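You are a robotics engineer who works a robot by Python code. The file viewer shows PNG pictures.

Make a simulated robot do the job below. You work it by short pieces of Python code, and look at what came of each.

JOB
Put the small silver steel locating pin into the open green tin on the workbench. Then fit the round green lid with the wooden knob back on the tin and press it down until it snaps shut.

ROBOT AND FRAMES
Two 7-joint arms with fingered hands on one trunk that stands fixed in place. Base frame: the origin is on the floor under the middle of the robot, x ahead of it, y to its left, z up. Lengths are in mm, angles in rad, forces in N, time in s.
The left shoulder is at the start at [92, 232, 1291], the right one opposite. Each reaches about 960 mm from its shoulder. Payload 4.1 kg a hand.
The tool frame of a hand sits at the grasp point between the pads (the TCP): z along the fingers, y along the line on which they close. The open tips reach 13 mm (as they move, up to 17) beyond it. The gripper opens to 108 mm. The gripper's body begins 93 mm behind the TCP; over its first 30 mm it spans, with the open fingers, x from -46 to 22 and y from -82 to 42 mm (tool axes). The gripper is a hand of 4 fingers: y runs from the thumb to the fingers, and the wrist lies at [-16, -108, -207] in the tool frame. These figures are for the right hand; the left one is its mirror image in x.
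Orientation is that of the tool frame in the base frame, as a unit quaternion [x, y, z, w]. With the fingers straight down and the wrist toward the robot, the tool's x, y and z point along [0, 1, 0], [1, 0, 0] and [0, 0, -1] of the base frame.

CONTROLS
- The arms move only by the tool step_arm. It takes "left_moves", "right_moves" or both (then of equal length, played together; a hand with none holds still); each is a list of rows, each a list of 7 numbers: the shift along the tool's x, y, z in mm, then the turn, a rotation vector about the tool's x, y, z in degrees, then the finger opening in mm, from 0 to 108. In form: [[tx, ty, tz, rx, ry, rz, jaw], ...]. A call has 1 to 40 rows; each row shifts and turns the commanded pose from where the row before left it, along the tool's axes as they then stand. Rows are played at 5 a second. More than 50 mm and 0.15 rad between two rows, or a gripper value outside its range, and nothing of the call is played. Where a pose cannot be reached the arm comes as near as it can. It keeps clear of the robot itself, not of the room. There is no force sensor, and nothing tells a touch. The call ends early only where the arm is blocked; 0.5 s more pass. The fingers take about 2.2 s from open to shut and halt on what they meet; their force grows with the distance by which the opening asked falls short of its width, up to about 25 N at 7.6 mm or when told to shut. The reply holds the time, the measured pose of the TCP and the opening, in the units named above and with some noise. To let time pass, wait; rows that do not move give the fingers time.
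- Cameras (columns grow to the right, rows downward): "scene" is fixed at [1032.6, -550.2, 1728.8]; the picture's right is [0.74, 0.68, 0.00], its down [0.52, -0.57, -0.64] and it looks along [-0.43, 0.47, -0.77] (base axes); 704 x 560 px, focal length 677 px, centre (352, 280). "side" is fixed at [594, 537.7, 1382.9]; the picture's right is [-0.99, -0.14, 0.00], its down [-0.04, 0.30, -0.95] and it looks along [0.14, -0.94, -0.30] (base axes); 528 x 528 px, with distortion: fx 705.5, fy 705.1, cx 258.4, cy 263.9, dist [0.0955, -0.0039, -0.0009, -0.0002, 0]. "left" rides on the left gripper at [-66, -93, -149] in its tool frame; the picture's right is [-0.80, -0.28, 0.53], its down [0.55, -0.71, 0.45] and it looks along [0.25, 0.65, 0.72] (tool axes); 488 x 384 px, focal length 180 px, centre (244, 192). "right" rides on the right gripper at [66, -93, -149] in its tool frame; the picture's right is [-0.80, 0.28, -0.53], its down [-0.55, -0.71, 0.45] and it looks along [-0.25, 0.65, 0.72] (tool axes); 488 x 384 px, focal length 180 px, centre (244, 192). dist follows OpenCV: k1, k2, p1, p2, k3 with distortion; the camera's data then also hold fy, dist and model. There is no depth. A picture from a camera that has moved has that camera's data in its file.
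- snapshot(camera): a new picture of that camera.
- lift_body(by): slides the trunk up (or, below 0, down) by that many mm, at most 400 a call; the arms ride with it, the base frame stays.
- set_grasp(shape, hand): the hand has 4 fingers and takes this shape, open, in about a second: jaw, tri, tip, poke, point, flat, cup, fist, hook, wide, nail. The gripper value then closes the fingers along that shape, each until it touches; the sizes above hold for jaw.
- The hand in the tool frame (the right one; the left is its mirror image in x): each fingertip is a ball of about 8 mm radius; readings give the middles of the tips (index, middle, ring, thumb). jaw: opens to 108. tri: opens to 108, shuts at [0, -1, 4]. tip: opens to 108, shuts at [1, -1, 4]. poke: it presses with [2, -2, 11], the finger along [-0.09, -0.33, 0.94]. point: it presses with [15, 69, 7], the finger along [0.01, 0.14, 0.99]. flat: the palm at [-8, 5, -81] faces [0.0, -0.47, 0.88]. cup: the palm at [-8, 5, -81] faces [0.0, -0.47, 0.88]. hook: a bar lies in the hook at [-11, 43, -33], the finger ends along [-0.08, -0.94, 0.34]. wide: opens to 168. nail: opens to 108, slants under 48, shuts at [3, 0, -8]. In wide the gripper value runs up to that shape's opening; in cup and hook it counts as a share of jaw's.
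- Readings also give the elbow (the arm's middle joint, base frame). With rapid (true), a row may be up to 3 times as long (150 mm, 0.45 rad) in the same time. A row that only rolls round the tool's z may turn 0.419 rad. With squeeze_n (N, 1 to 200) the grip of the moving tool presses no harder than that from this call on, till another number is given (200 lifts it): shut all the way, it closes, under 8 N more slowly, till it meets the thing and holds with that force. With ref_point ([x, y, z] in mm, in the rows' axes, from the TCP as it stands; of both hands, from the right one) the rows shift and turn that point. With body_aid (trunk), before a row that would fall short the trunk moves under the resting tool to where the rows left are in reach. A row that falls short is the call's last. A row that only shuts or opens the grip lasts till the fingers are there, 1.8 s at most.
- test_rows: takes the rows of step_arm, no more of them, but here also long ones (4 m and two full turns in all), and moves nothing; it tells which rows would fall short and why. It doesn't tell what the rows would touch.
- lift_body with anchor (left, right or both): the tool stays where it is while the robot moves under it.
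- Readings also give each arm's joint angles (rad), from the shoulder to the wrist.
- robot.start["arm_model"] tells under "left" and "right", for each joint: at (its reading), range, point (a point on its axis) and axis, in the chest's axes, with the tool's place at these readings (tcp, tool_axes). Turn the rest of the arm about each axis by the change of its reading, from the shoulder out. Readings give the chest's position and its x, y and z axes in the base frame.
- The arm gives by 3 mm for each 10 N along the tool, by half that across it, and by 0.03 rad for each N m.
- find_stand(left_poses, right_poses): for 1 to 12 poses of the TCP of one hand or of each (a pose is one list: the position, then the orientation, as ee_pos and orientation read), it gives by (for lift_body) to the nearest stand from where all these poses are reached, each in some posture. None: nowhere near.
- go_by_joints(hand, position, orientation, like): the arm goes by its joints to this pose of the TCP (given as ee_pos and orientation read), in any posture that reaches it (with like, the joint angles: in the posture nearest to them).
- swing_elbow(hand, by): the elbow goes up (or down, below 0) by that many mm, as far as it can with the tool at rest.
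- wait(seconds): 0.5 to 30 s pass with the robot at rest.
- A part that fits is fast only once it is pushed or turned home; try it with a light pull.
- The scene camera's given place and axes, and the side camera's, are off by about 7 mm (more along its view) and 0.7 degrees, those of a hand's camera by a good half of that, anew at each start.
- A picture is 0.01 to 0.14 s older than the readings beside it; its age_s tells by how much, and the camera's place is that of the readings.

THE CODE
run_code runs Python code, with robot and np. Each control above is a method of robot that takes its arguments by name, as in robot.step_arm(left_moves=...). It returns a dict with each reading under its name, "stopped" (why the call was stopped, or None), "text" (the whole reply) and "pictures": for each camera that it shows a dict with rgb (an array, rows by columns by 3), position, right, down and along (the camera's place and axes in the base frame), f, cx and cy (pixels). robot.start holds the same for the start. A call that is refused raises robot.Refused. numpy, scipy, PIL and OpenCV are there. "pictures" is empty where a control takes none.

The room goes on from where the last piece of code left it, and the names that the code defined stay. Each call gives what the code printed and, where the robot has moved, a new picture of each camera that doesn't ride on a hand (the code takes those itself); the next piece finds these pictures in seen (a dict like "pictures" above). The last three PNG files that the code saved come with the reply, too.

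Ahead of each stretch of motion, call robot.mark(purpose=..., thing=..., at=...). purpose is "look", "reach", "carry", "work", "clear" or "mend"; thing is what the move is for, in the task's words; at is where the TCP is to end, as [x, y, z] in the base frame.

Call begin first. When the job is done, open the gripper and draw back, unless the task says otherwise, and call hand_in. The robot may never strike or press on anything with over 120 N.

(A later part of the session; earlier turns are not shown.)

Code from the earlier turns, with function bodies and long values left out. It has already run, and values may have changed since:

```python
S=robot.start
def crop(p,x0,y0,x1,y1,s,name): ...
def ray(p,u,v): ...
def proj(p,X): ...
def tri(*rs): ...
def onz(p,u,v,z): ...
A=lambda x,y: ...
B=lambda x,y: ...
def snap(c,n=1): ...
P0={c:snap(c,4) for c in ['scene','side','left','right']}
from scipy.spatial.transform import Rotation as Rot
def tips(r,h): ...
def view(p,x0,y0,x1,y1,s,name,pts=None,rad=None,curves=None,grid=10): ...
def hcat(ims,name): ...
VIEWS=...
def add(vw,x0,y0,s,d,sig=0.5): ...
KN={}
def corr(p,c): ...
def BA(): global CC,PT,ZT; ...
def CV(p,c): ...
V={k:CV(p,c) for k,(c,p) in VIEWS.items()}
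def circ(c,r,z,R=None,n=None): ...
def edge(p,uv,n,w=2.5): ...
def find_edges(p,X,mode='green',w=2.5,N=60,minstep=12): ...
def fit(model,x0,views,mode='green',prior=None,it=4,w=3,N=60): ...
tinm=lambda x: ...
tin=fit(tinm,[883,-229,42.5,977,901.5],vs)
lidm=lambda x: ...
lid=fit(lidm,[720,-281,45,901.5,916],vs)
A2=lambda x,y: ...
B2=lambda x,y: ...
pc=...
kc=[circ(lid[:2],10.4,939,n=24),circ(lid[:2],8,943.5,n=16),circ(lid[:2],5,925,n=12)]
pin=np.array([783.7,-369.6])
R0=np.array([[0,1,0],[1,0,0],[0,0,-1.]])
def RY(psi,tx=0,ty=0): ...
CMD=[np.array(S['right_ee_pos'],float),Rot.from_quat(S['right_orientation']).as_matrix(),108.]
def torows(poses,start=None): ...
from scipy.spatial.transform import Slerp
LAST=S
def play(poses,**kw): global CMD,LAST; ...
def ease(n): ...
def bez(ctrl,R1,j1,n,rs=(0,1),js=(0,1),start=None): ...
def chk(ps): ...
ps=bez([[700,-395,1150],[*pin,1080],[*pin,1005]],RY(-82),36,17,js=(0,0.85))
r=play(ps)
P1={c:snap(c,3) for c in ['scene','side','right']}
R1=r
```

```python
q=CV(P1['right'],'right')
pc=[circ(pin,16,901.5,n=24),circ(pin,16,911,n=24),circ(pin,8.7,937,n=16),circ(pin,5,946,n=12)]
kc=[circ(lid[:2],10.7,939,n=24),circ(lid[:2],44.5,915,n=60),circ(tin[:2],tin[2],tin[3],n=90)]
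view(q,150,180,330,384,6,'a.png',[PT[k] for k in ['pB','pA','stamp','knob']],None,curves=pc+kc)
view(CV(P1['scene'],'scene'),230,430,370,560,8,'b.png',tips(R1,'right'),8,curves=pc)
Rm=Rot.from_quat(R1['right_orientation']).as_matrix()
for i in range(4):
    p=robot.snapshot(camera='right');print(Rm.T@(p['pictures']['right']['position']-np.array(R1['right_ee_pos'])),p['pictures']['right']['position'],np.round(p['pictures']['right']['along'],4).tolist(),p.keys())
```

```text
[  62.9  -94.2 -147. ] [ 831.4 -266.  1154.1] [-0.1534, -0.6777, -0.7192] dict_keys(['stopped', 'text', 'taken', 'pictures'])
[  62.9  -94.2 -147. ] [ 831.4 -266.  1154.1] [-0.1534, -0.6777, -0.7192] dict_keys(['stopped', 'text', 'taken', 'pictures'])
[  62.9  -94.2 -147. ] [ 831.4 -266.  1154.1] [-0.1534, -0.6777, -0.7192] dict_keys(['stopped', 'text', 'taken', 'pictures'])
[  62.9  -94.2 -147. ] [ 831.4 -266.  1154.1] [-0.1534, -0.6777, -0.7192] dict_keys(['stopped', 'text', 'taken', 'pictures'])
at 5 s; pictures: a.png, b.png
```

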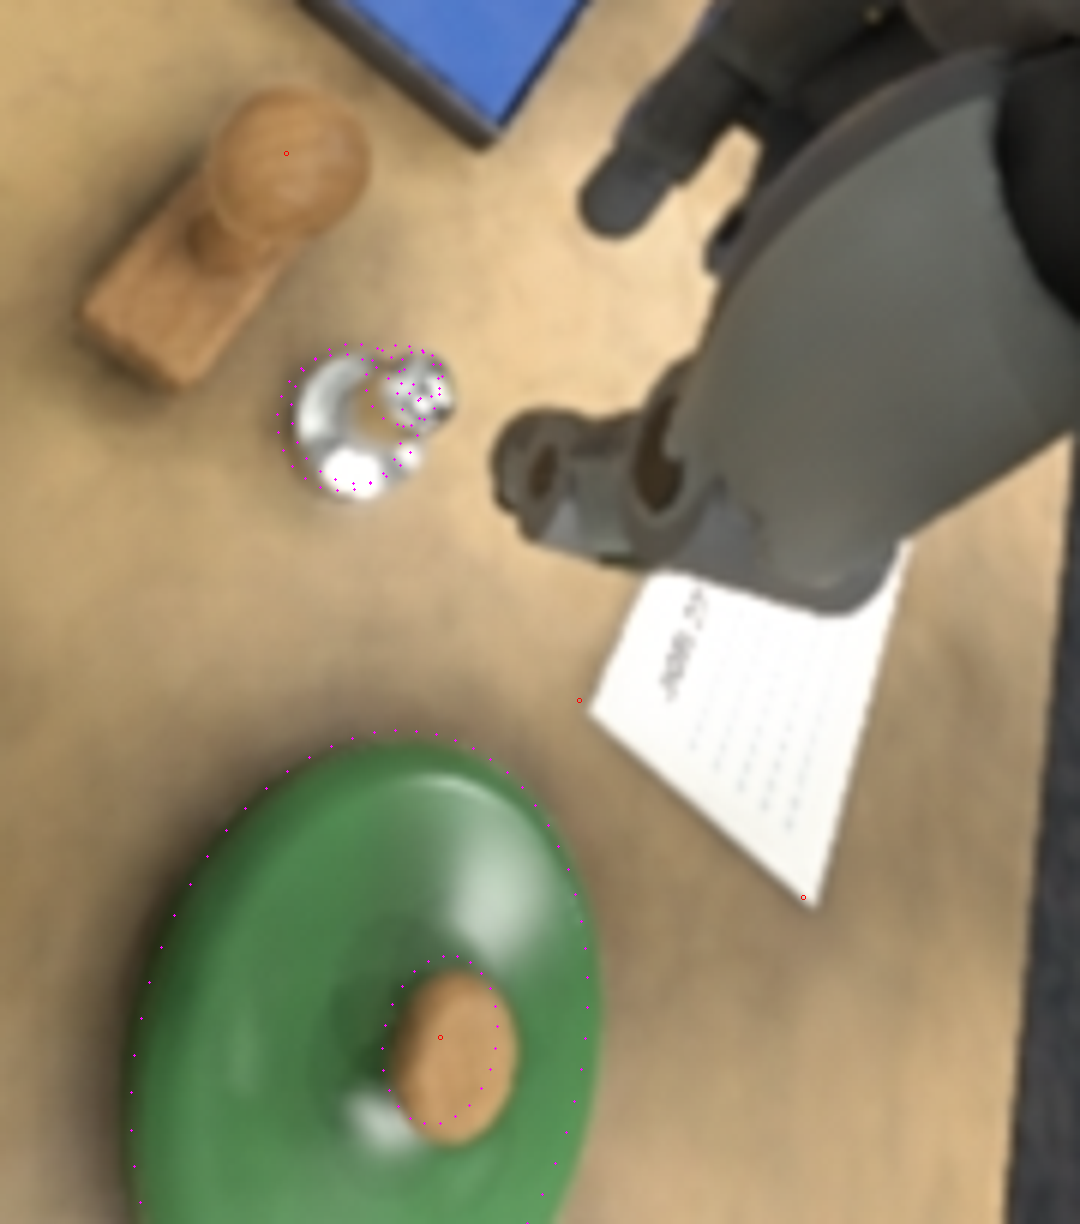

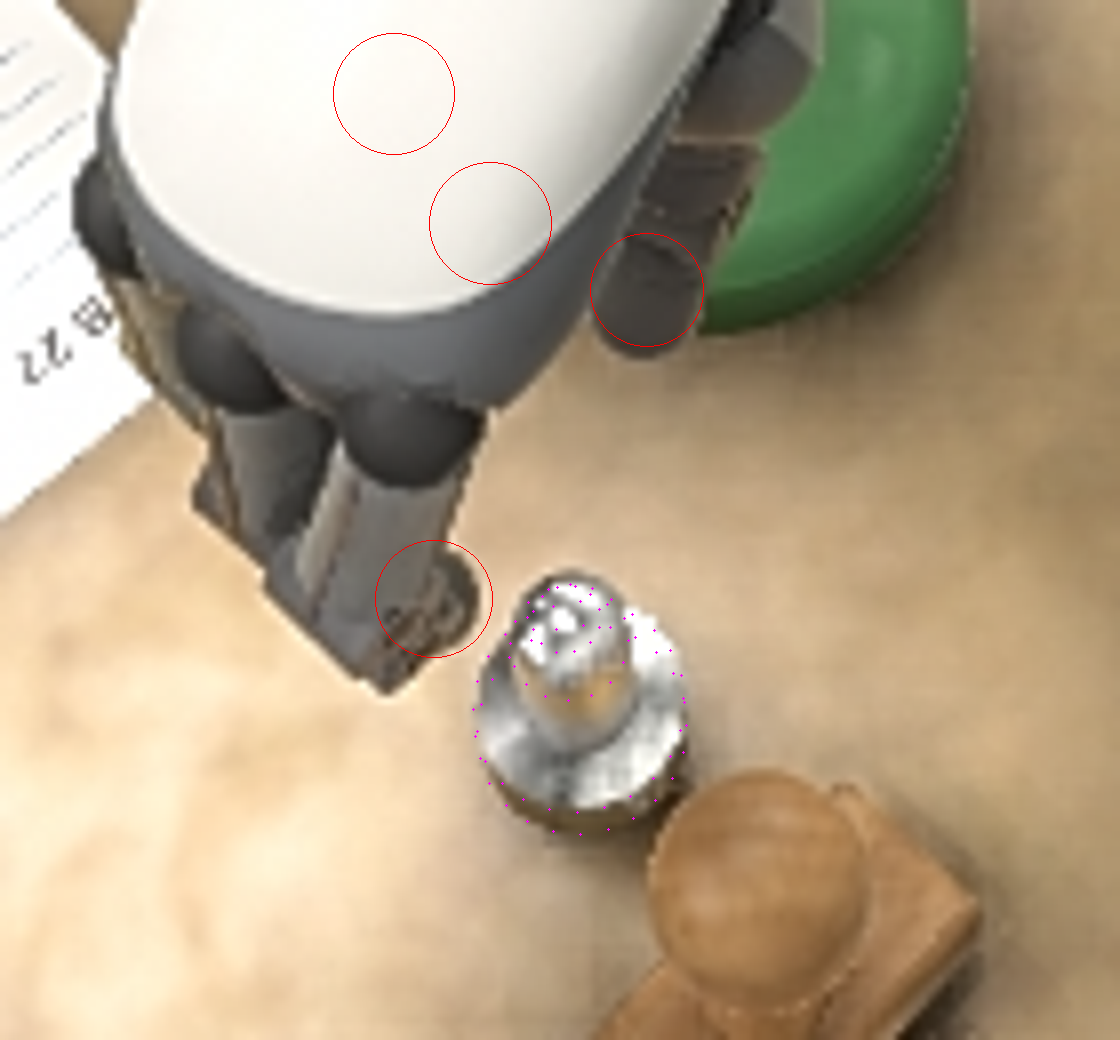

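```python
def pose(r,h='right'): return np.array(r[h+'_ee_pos'],float),Rot.from_quat(r[h+'_orientation']).as_matrix()
p0,Rr0=pose(S);p1,Rr1=pose(R1)
for pp,(p_,R_) in((P0['right'],(p0,Rr0)),(P1['right'],(p1,Rr1))):
    print(R_.T@(pp['position']-p_),[np.round(R_.T@pp[k],4).tolist() for k in('right','down','along')])
MP=Rr0.T@(P0['right']['position']-p0);MR=Rr0.T@np.stack([P0['right'][k] for k in('right','down','along')],1)
def mount(pp,r):
    p_,R_=pose(r);q=dict(pp);q['position']=p_+R_@MP;q['right'],q['down'],q['along']=(R_@MR).T;return q
VIEWS['right1']=('right',mount(P1['right'],R1))
add('right1',150,180,6,dict(stamp=(291,167),pB=(587,711),pA=(817,911),knob=(456,1058),ri1=(615,203)),0.4)
add('right1',0,0,3,dict(ink=(495,453)),0.8)
T1=tips(R1,'right');KN['ri1']=T1[0];KN['rt1']=T1[3];KN['rr1']=T1[2]
add('scene',230,430,8,dict(ri1=(432,600),rt1=(643,305)),0.8)
add('side',130,180,5,dict(rt1=(446,720),rr1=(537,484)),0.8)
BA()
V={k:CV(p,c) for k,(c,p) in VIEWS.items()}
vs=[V['scene'],V['side'],V['left0'],V['right0']]
tin=fit(tinm,tin,vs);lid=fit(lidm,lid,vs);print(tin,lid)
print(tri(ray(V['scene'],*A2(197,772)),ray(V['side'],*B2(894,335)),ray(V['right1'],150+360/6,180+424/6)))
print(tri(ray(V['scene'],*A2(186,700)),ray(V['side'],*B2(892,212)),ray(V['right1'],150+428/6,180+392/6)))
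```

```text
[  65.5  -93.4 -146.1] [[-0.7976, 0.2829, -0.5326], [-0.5492, -0.7057, 0.4477], [-0.2492, 0.6498, 0.7182]]
[  62.9  -94.2 -147. ] [[-0.7978, 0.2827, -0.5325], [-0.549, -0.7059, 0.4476], [-0.2494, 0.6494, 0.7184]]
scene pB [0.1 0.9]
scene l4 [-0.3  0.8]
rms 0.5221024775233802
scene [ -0.3  -3.9   4.   -2.1  -3.3 -10.5]
side [ 0.5  0.6  4.2 -6.5 -1.6  3.3]
left [ 2.1  0.5 -1.4  0.9  2.2 -2.6]
right [ -1.1  -3.3  -0.7   4.9 -10.4   2.7]
table 901.8913646589626 0.9648975285905407
T [910.4 -35.8 922. ] [1.  1.  1.1]
knob [ 719.8 -280.4  939.5] [0.7 0.6 0.9]
li0 [ 0.2 -0.   1.5]
lm0 [0.1 0.2 0.3]
lr0 [ 0.9 -0.5  0.7]
lt0 [-0.4  0.1  0. ]
pA [ 621.6 -343.7  902.1] [0.8 0.6 1. ]
ri0 [0.4 0.3 0.7]
ri1 [-0.6  0.4 -0. ]
rm0 [ 0.1  0.  -1.1]
rr0 [0.6 0.4 0.1]
rr1 [ 0.1  0.1 -0.2]
rt0 [-1.5 -0.2 -0.9]
rt1 [ 0.4 -0.6 -0.8]
stamp [ 835.1 -380.   962.9] [0.6 0.6 1.1]
n [60, 60, 60, 57] med res px 0.21816882176568697
n [60, 57, 60, 60] med res px 0.19310623634407875
[ 880.9 -226.5   42.7  981.3  903. ] [ 719.8 -280.3   44.4  900.9  915.9]
(array([ 784.4, -368.6,  911. ]), [np.float64(0.1952478730858049), np.float64(0.4817130327470316), np.float64(0.6315821657514399)])
(array([ 783.2, -367.9,  944.6]), [np.float64(0.6026973012979729), np.float64(0.6217213563098261), np.float64(0.4875430945704651)])
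at 5 s; pictures: none, as the robot has not moved
```

```python
pin=np.array([783.8,-368.4])
robot.mark(purpose='reach',thing='small silver steel locating pin',at=[784.1,-368.9,937])
ps=bez([[784.7,-370.2,935.5]],RY(-82),33,6);chk(ps)
r=play(ps)
e=np.array(r['right_ee_pos'])-[784.1,-368.9,937];print(e)
if np.abs(e).max()<2.2 and not r['stopped']:
    r=play([(CMD[0],CMD[1],0)],squeeze_n=12)
R2=r;P2={c:snap(c,2) for c in ['scene','side','right']}
view(CV(mount(P2['right'],r),'right'),170,170,330,330,6,'a.png',tips(r,'right'),8)
view(CV(P2['side'],'side'),150,270,290,410,7,'b.png',tips(r,'right'),8)
```

```text
6 max step 17.377445871013386 max turn 4.747618095438934e-15
stopped None t 6.8 pos [784.2, -368.5, 937.7] err [-0.5  1.7  2.2] roterr [ 0.  -0.1 -0.1] grip 33.0
tips [[0.3, 24.6, 4.0], [-8.7, -4.2, -51.2], [-27.7, -8.5, -59.4], [-1.6, -24.2, 3.2]]
[0.1 0.4 0.7]
stopped None t 8.7 pos [783.5, -368.2, 938.1] err [-1.2  2.   2.6] roterr [ 0.  -0.2  0. ] grip 0.3
tips [[1.6, 4.1, 4.9], [-9.5, -4.3, -51.9], [-27.7, -8.5, -59.4], [0.1, -8.5, 3.7]]
at 9 s; pictures: scene, side, a.png, b.png
```

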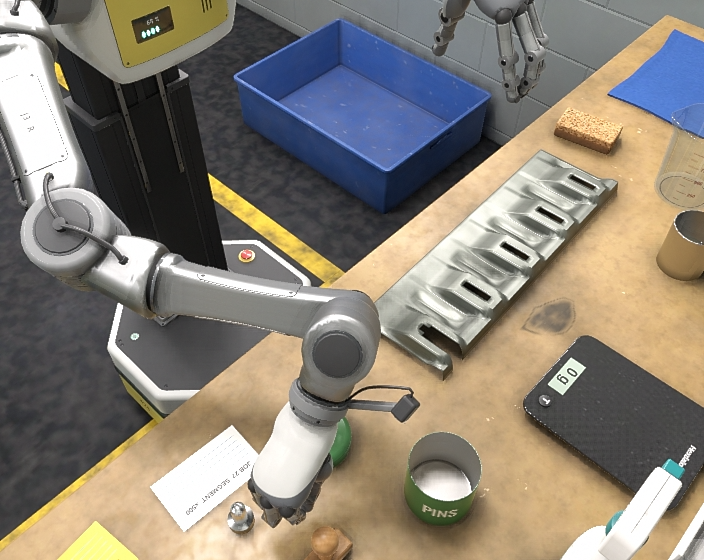

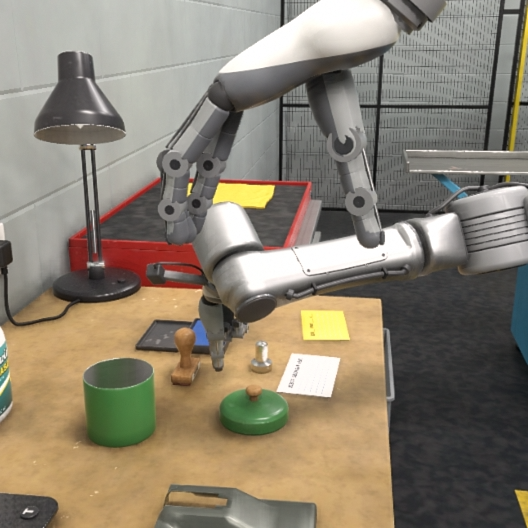

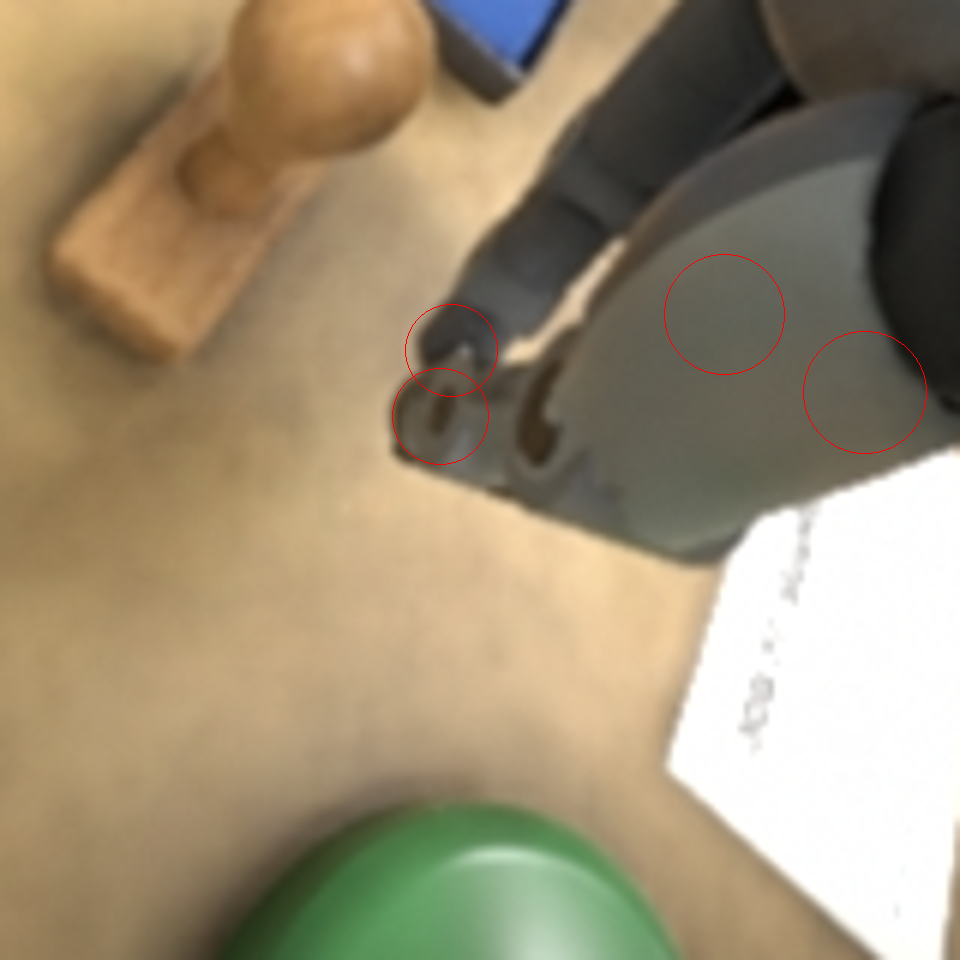

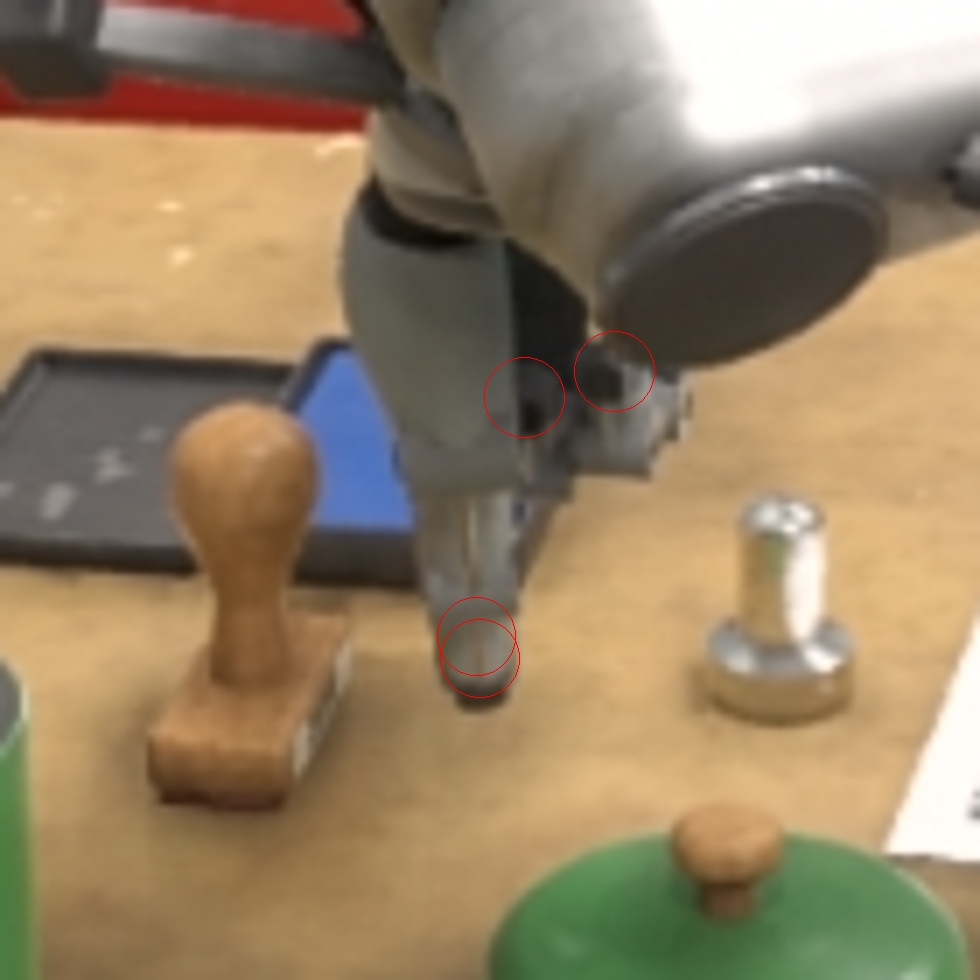

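```python
sc2=CV(P2['scene'],'scene');sd2=CV(P2['side'],'side')
X=tri(ray(sc2,240,519),ray(sd2,150+779/7,270+652/7));print(X)
pin2=X[0][:2]
def pinc(c,z=0): return [circ(c,16,901.9+z,n=24),circ(c,16,911.5+z,n=24),circ(c,8.7,938+z,n=16),circ(c,6,946+z,n=12)]
hcat([view(sc2,215,490,265,545,12,None,curves=pinc(pin2)),view(sd2,236,332,286,382,12,None,curves=pinc(pin2))],'a.png')
```

```text
(array([ 729.3, -421. ,  909.9]), [np.float64(0.42995252564531355), np.float64(0.4299525256454575)])
at 9 s; pictures: a.png
```

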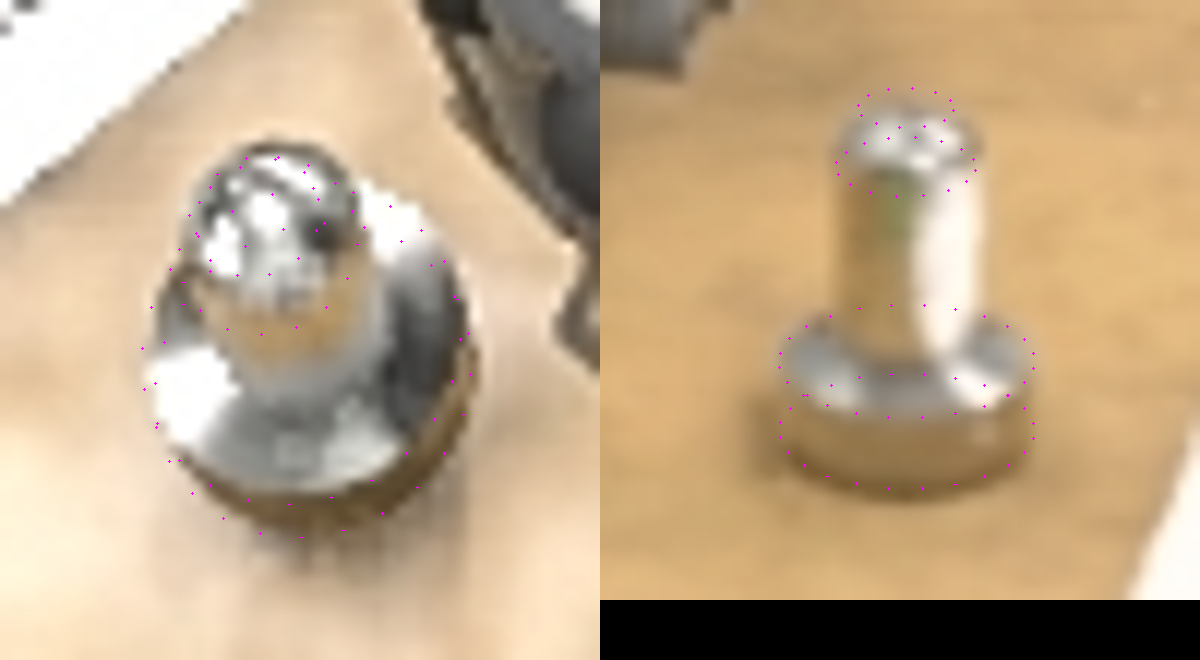

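```python
pin2=np.array([729.2,-420.2])
robot.mark(purpose='mend',thing='small silver steel locating pin',at=[*pin2,985])
ps=bez([[780,-375,990],[*pin2,1005],[*pin2,984]],RY(-8),60,15,rs=(0.05,1),js=(0.35,1));chk(ps)
r=play(ps,squeeze_n=7)
r=robot.set_grasp(shape='tri',hand='right');print(r['text']);CMD[2]=108.
R3=r;P3={c:snap(c,2) for c in ['scene','side','right']}
view(CV(mount(P3['right'],r),'right'),100,120,340,340,5,'a.png',tips(r,'right'),8,curves=pinc(pin2))
view(CV(P3['side'],'side'),170,220,370,400,6,'b.png',tips(r,'right'),8)
```

```text
15 max step 12.936775888127078 max turn 8.112804048800305
stopped None t 12.8 pos [727.7, -418.0, 985.2] err [-1.5  2.2  1.2] roterr [-0.2  0.   0.1] grip 57.2
tips [[-0.2, 37.5, 5.4], [-9.5, -4.3, -51.9], [-26.8, -7.7, -60.4], [-4.0, -38.0, 3.2]]
clock: 13.7
left_ee_pos: [648.1, 76.4, 1256.9]
left_orientation: [0.707, 0.708, -0.001, -0.001]
left_grip_width: 107.8
left_shape: jaw
left_fingertips: [[-9.1, 60.6, 4.4], [9.6, 61.4, 3.9], [28.7, 61.7, 0.2], [7.0, -61.2, 2.1]]
left_joint angles: [1.667, 0.92, -1.168, 2.005, 1.241, -1.569, 1.436]
left_elbow: [417.9, 410.7, 1393.4]
right_ee_pos: [727.8, -418.1, 985.1]
right_orientation: [0.754, 0.657, -0.001, 0.0]
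right_grip_width: 100.6
right_shape: tri
right_fingertips: [[9.4, 60.8, 4.8], [-9.1, 55.0, 4.4], [-26.8, -7.7, -60.4], [-7.4, -60.2, 2.2]]
right_joint angles: [0.808, 1.148, -0.871, 1.688, 0.838, -1.079, 0.925]
right_elbow: [296.9, -547.2, 1192.7]
trunk travel left (down, up): [-775.0, 165.0]
chest position: [6.1, -1.9, 1267.4]
chest axes: [[1.0, 0.0, -0.0045], [0.0, 1.0, 0.0011], [0.0045, -0.0011, 1.0]]
at 14 s; pictures: scene, side, a.png, b.png
```

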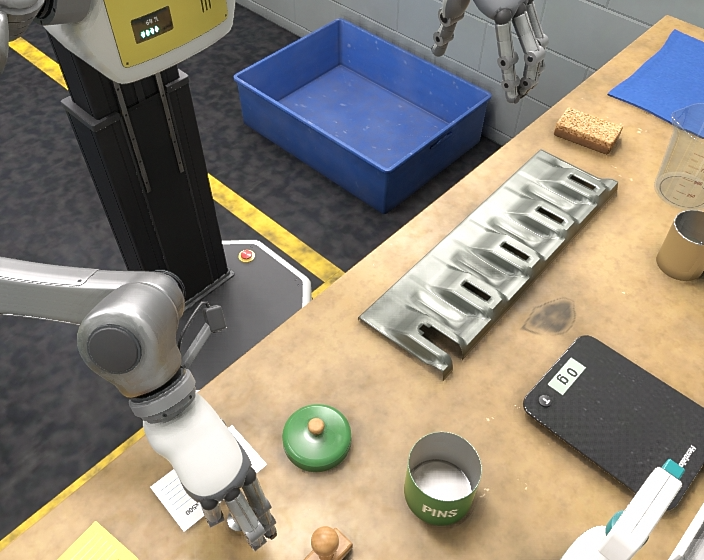

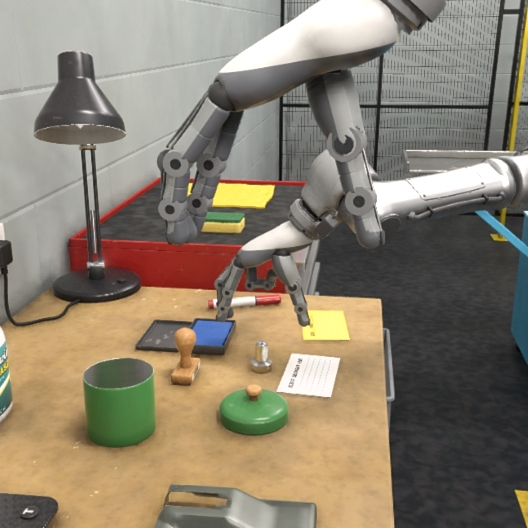

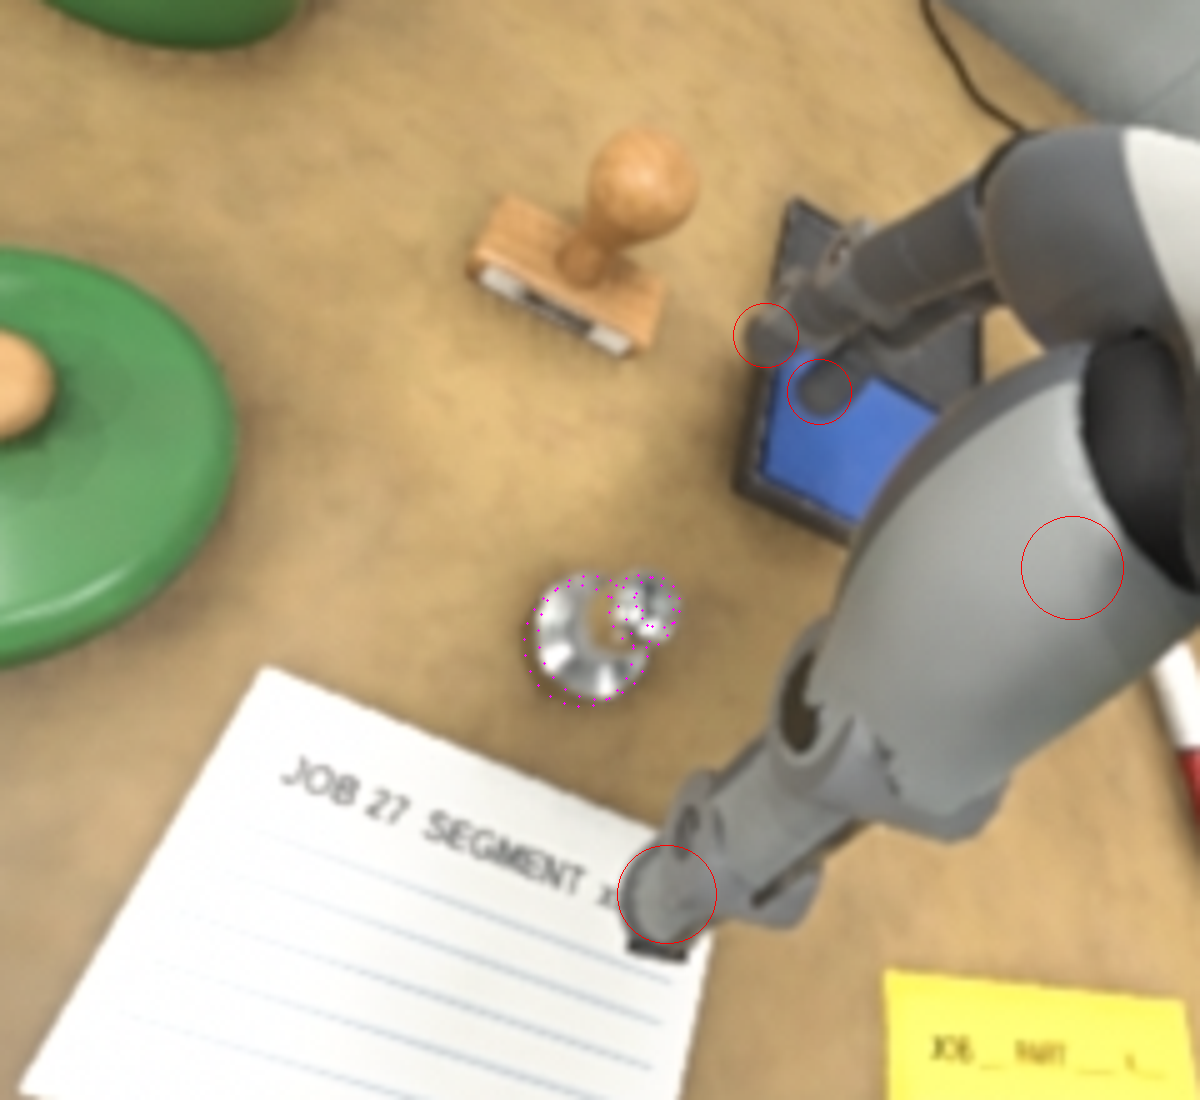

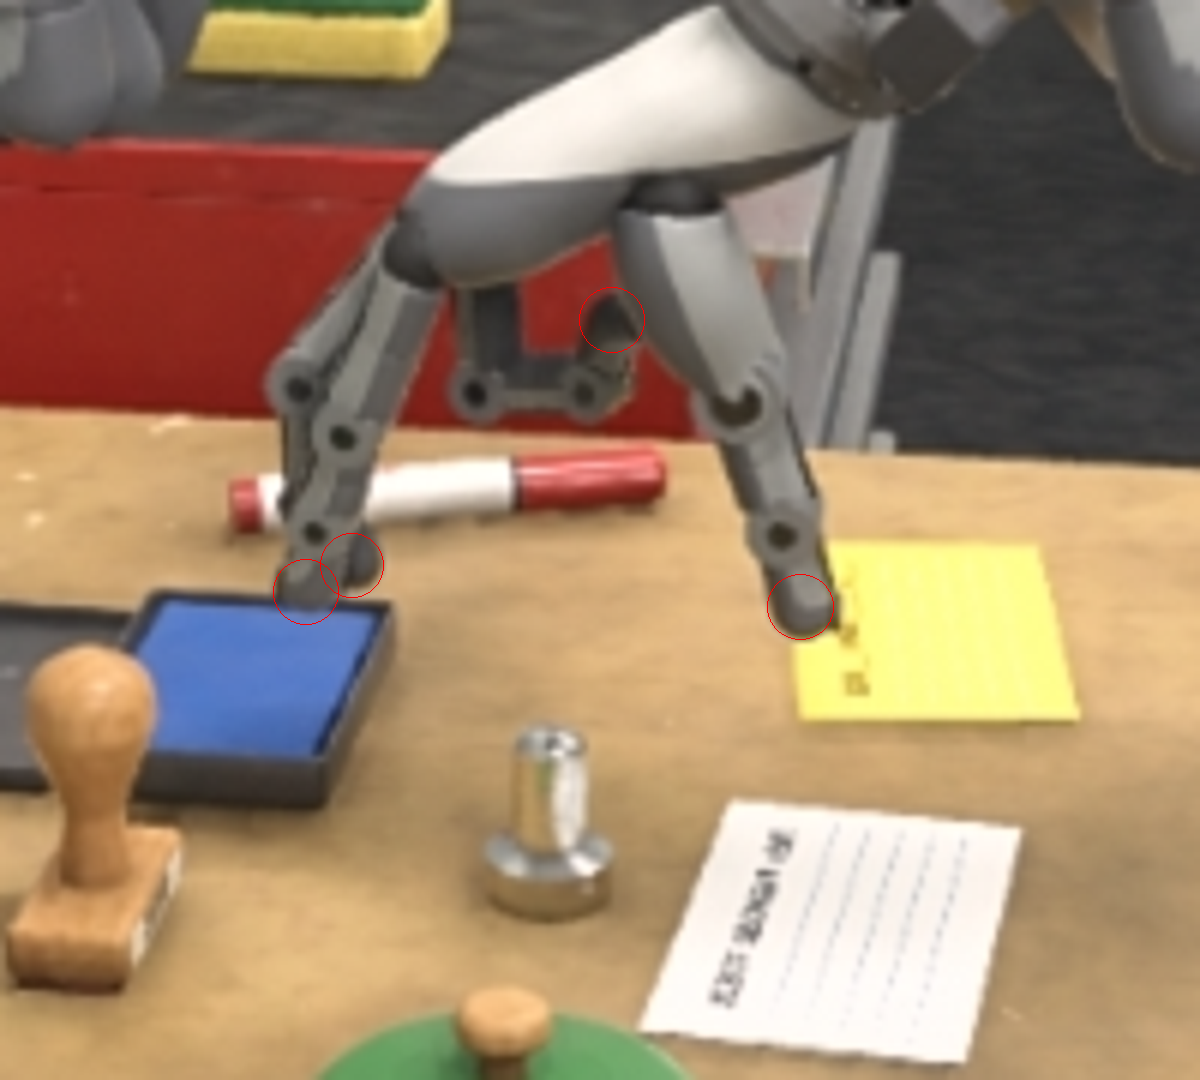

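```python
robot.mark(purpose='reach',thing='small silver steel locating pin',at=[727.7,-420,937])
ps=bez([[729.2,-422.2,960],[729.2,-422.2,935.6]],RY(-8),28,9,js=(-0.2,0.9));chk(ps)
r=play(ps,squeeze_n=7)
R4=r;P4={c:snap(c,2) for c in ['scene','side','right']}
p_,R_=pose(r);print('pin in tool',R_.T@(np.r_[pin2,933]-p_))
view(CV(mount(P4['right'],r),'right'),190,180,310,300,8,'a.png',tips(r,'right'),7,curves=pinc(pin2))
view(CV(P4['side'],'side'),200,270,330,400,8,'b.png',tips(r,'right'),7)
```

```text
9 max step 8.411744283102637 max turn 1.582539105850838e-14
stopped None t 16.1 pos [727.5, -419.9, 936.3] err [-1.7  2.3  0.7] roterr [-0.1  0.1  0.1] grip 29.5
tips [[9.6, 20.2, 4.4], [-10.8, 20.0, 3.7], [-27.0, -7.6, -59.9], [-1.2, -22.5, 3.5]]
pin in tool [-0.1  1.7  3.3]
at 16 s; pictures: scene, side, a.png, b.png
```

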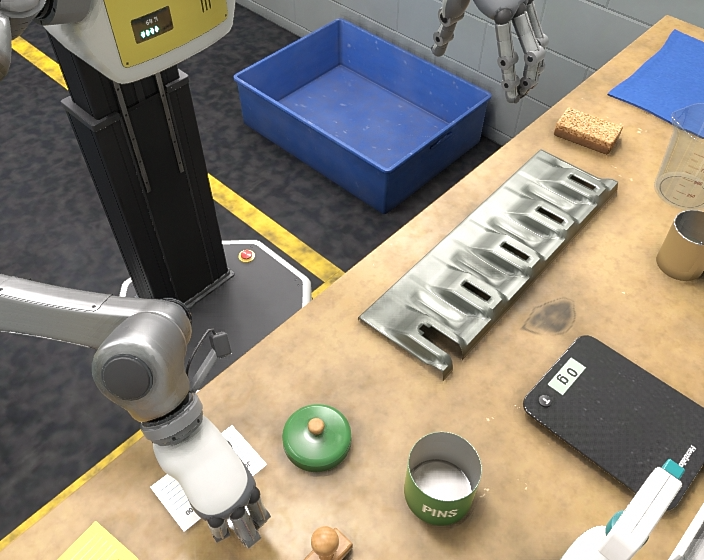

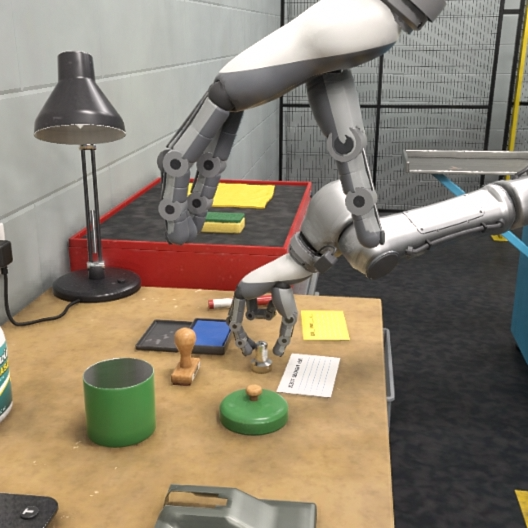

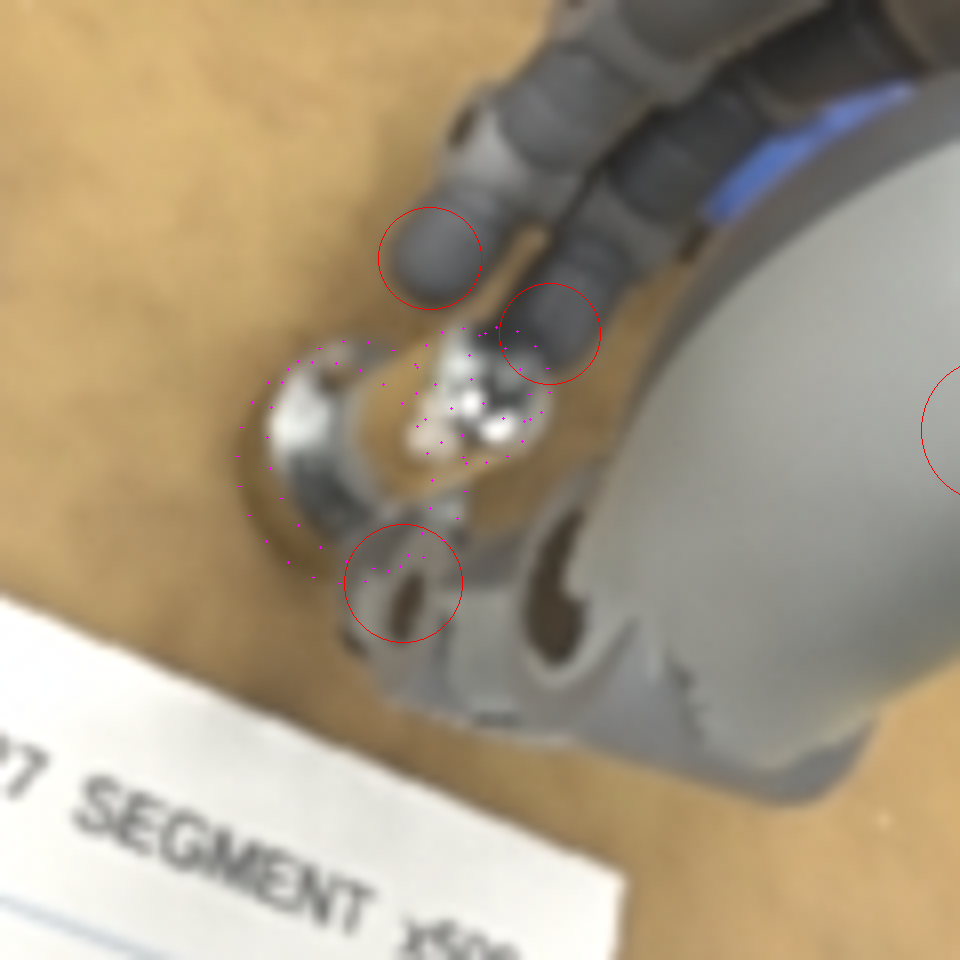

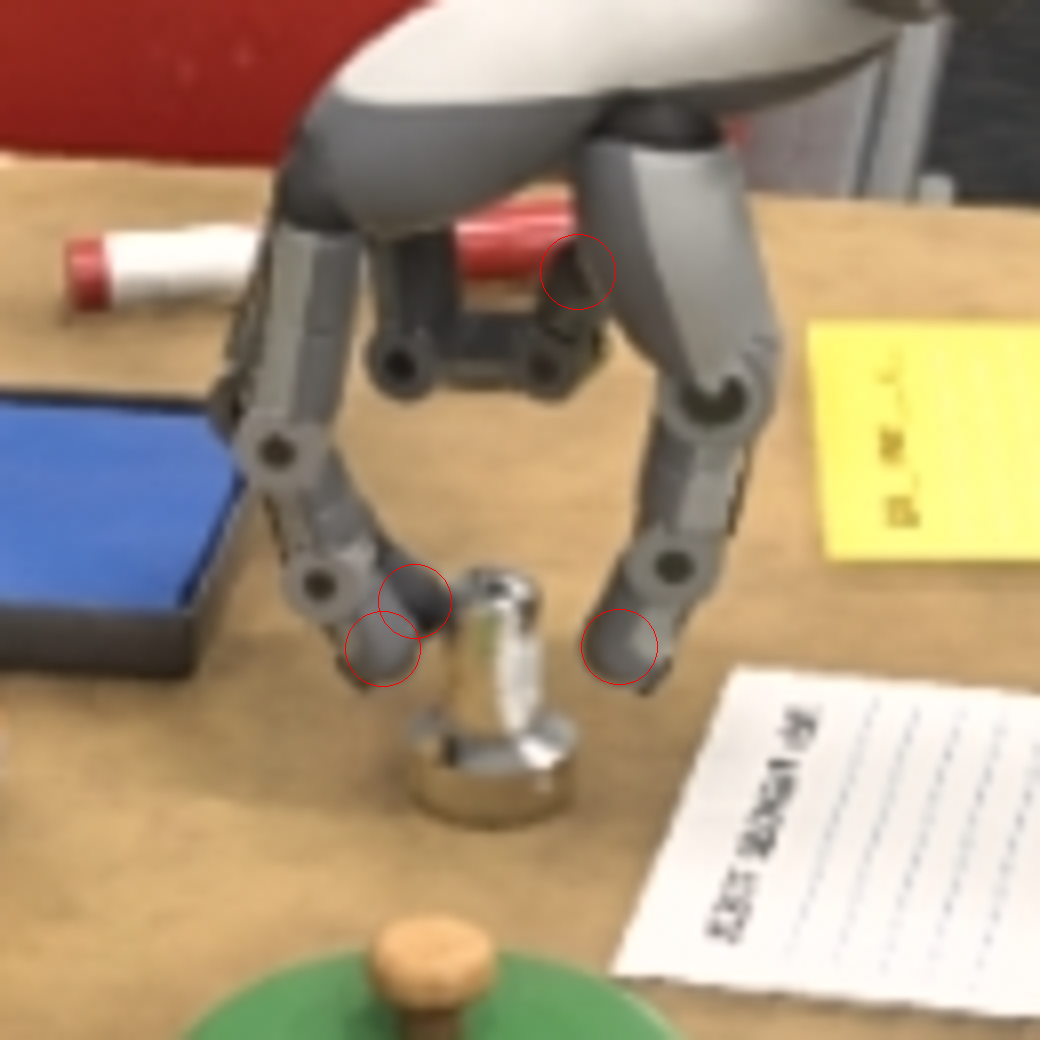

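```python
r=play([(CMD[0],CMD[1],0)],squeeze_n=6)
R5=r;P5={c:snap(c,2) for c in ['scene','side','right']}
view(CV(mount(P5['right'],r),'right'),190,180,310,300,8,'a.png',tips(r,'right'),7,curves=pinc(pin2))
view(CV(P5['side'],'side'),200,270,330,400,8,'b.png',tips(r,'right'),7)
```

```text
stopped None t 17.8 pos [727.6, -419.9, 936.0] err [-1.6  2.3  0.4] roterr [-0.1  0.1  0.1] grip 11.0
tips [[9.2, 13.3, 4.5], [-8.7, 12.7, 4.1], [-26.5, -7.0, -65.2], [0.2, -14.9, 2.5]]
at 18 s; pictures: scene, side, a.png, b.png
```

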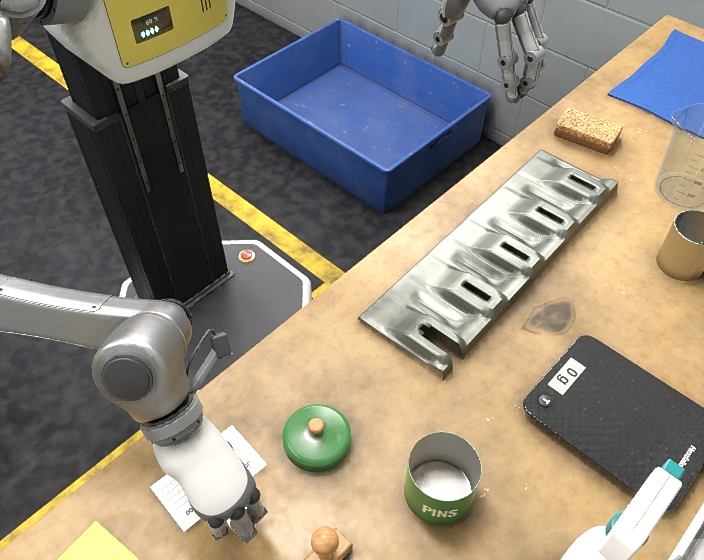

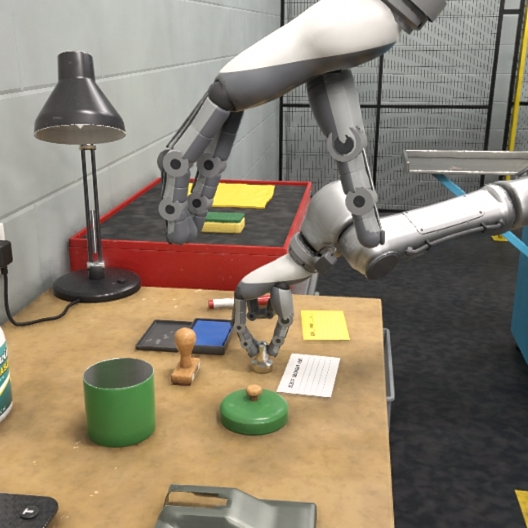

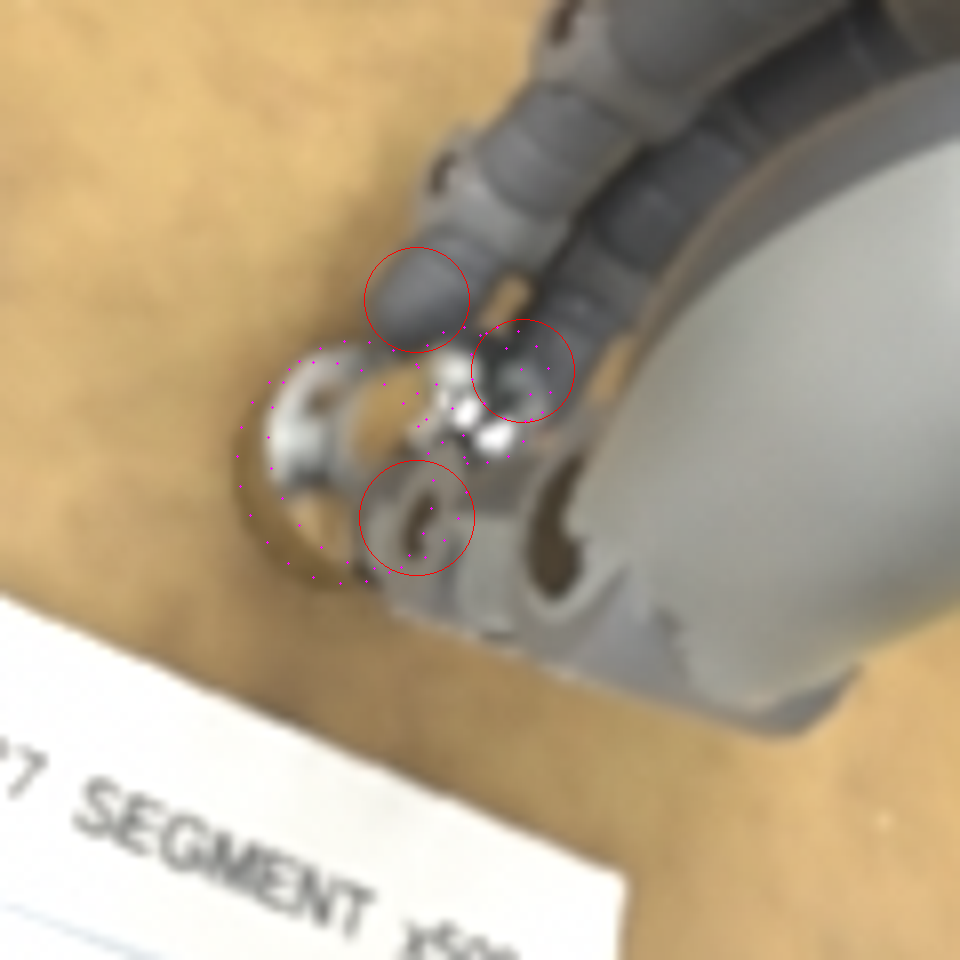

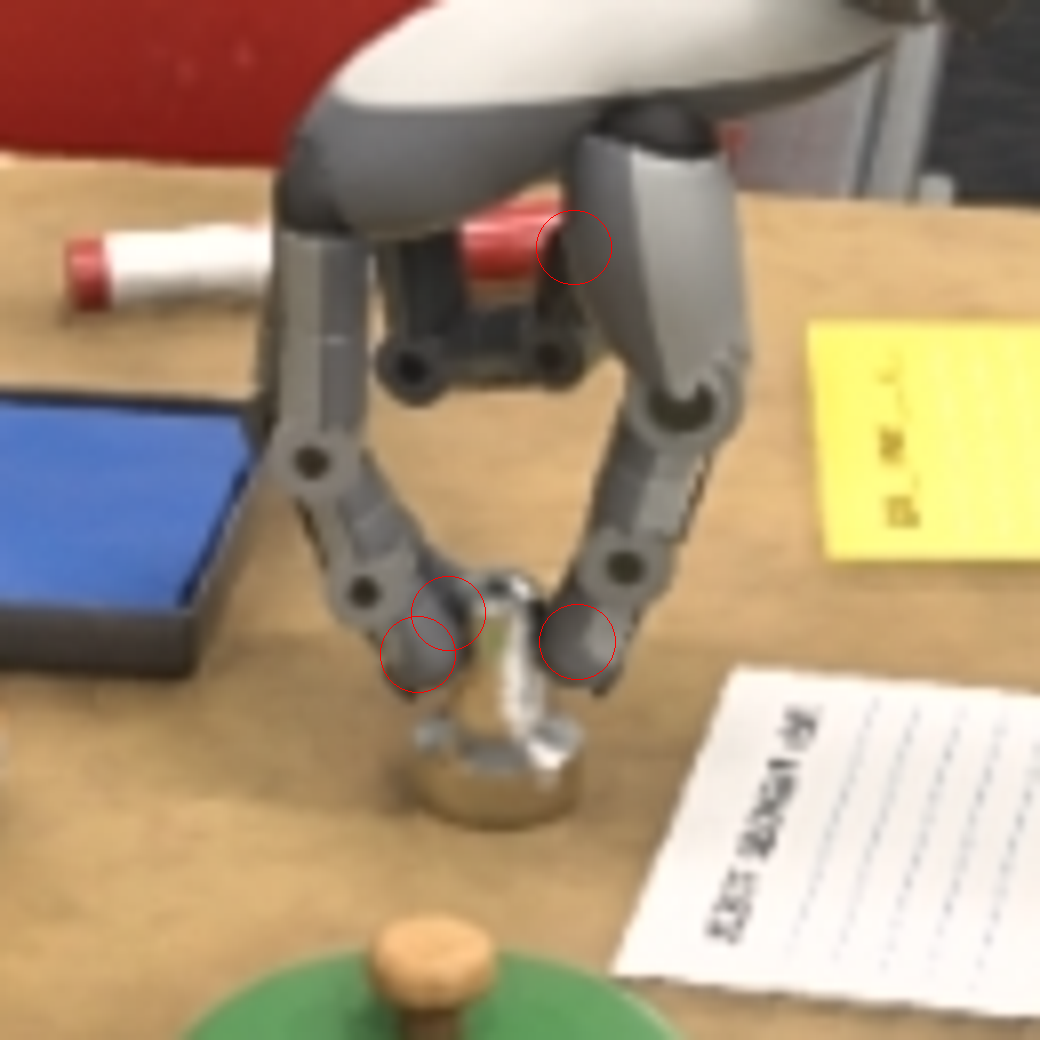

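```python
robot.mark(purpose='carry',thing='small silver steel locating pin',at=[877.2,-224,1030])
p=CMD[0].copy()
r=play([(p+[0,0,z],CMD[1],0) for z in(3,10,18,26)],squeeze_n=7)
R6=r;P6={c:snap(c,2) for c in ['scene','side','right']}
view(CV(P6['side'],'side'),200,260,330,390,8,'b.png',tips(r,'right'),7,curves=pinc(pin2,r['right_ee_pos'][2]-936))
```

```text
stopped None t 19.1 pos [727.9, -420.7, 961.7] err [-1.3  1.5  0.1] roterr [-0.1  0.1  0.1] grip 11.2
tips [[8.9, 12.4, 4.4], [-8.7, 12.7, 4.1], [-27.8, -4.9, -69.7], [-0.5, -13.3, 2.3]]
at 19 s; pictures: scene, side, b.png
```

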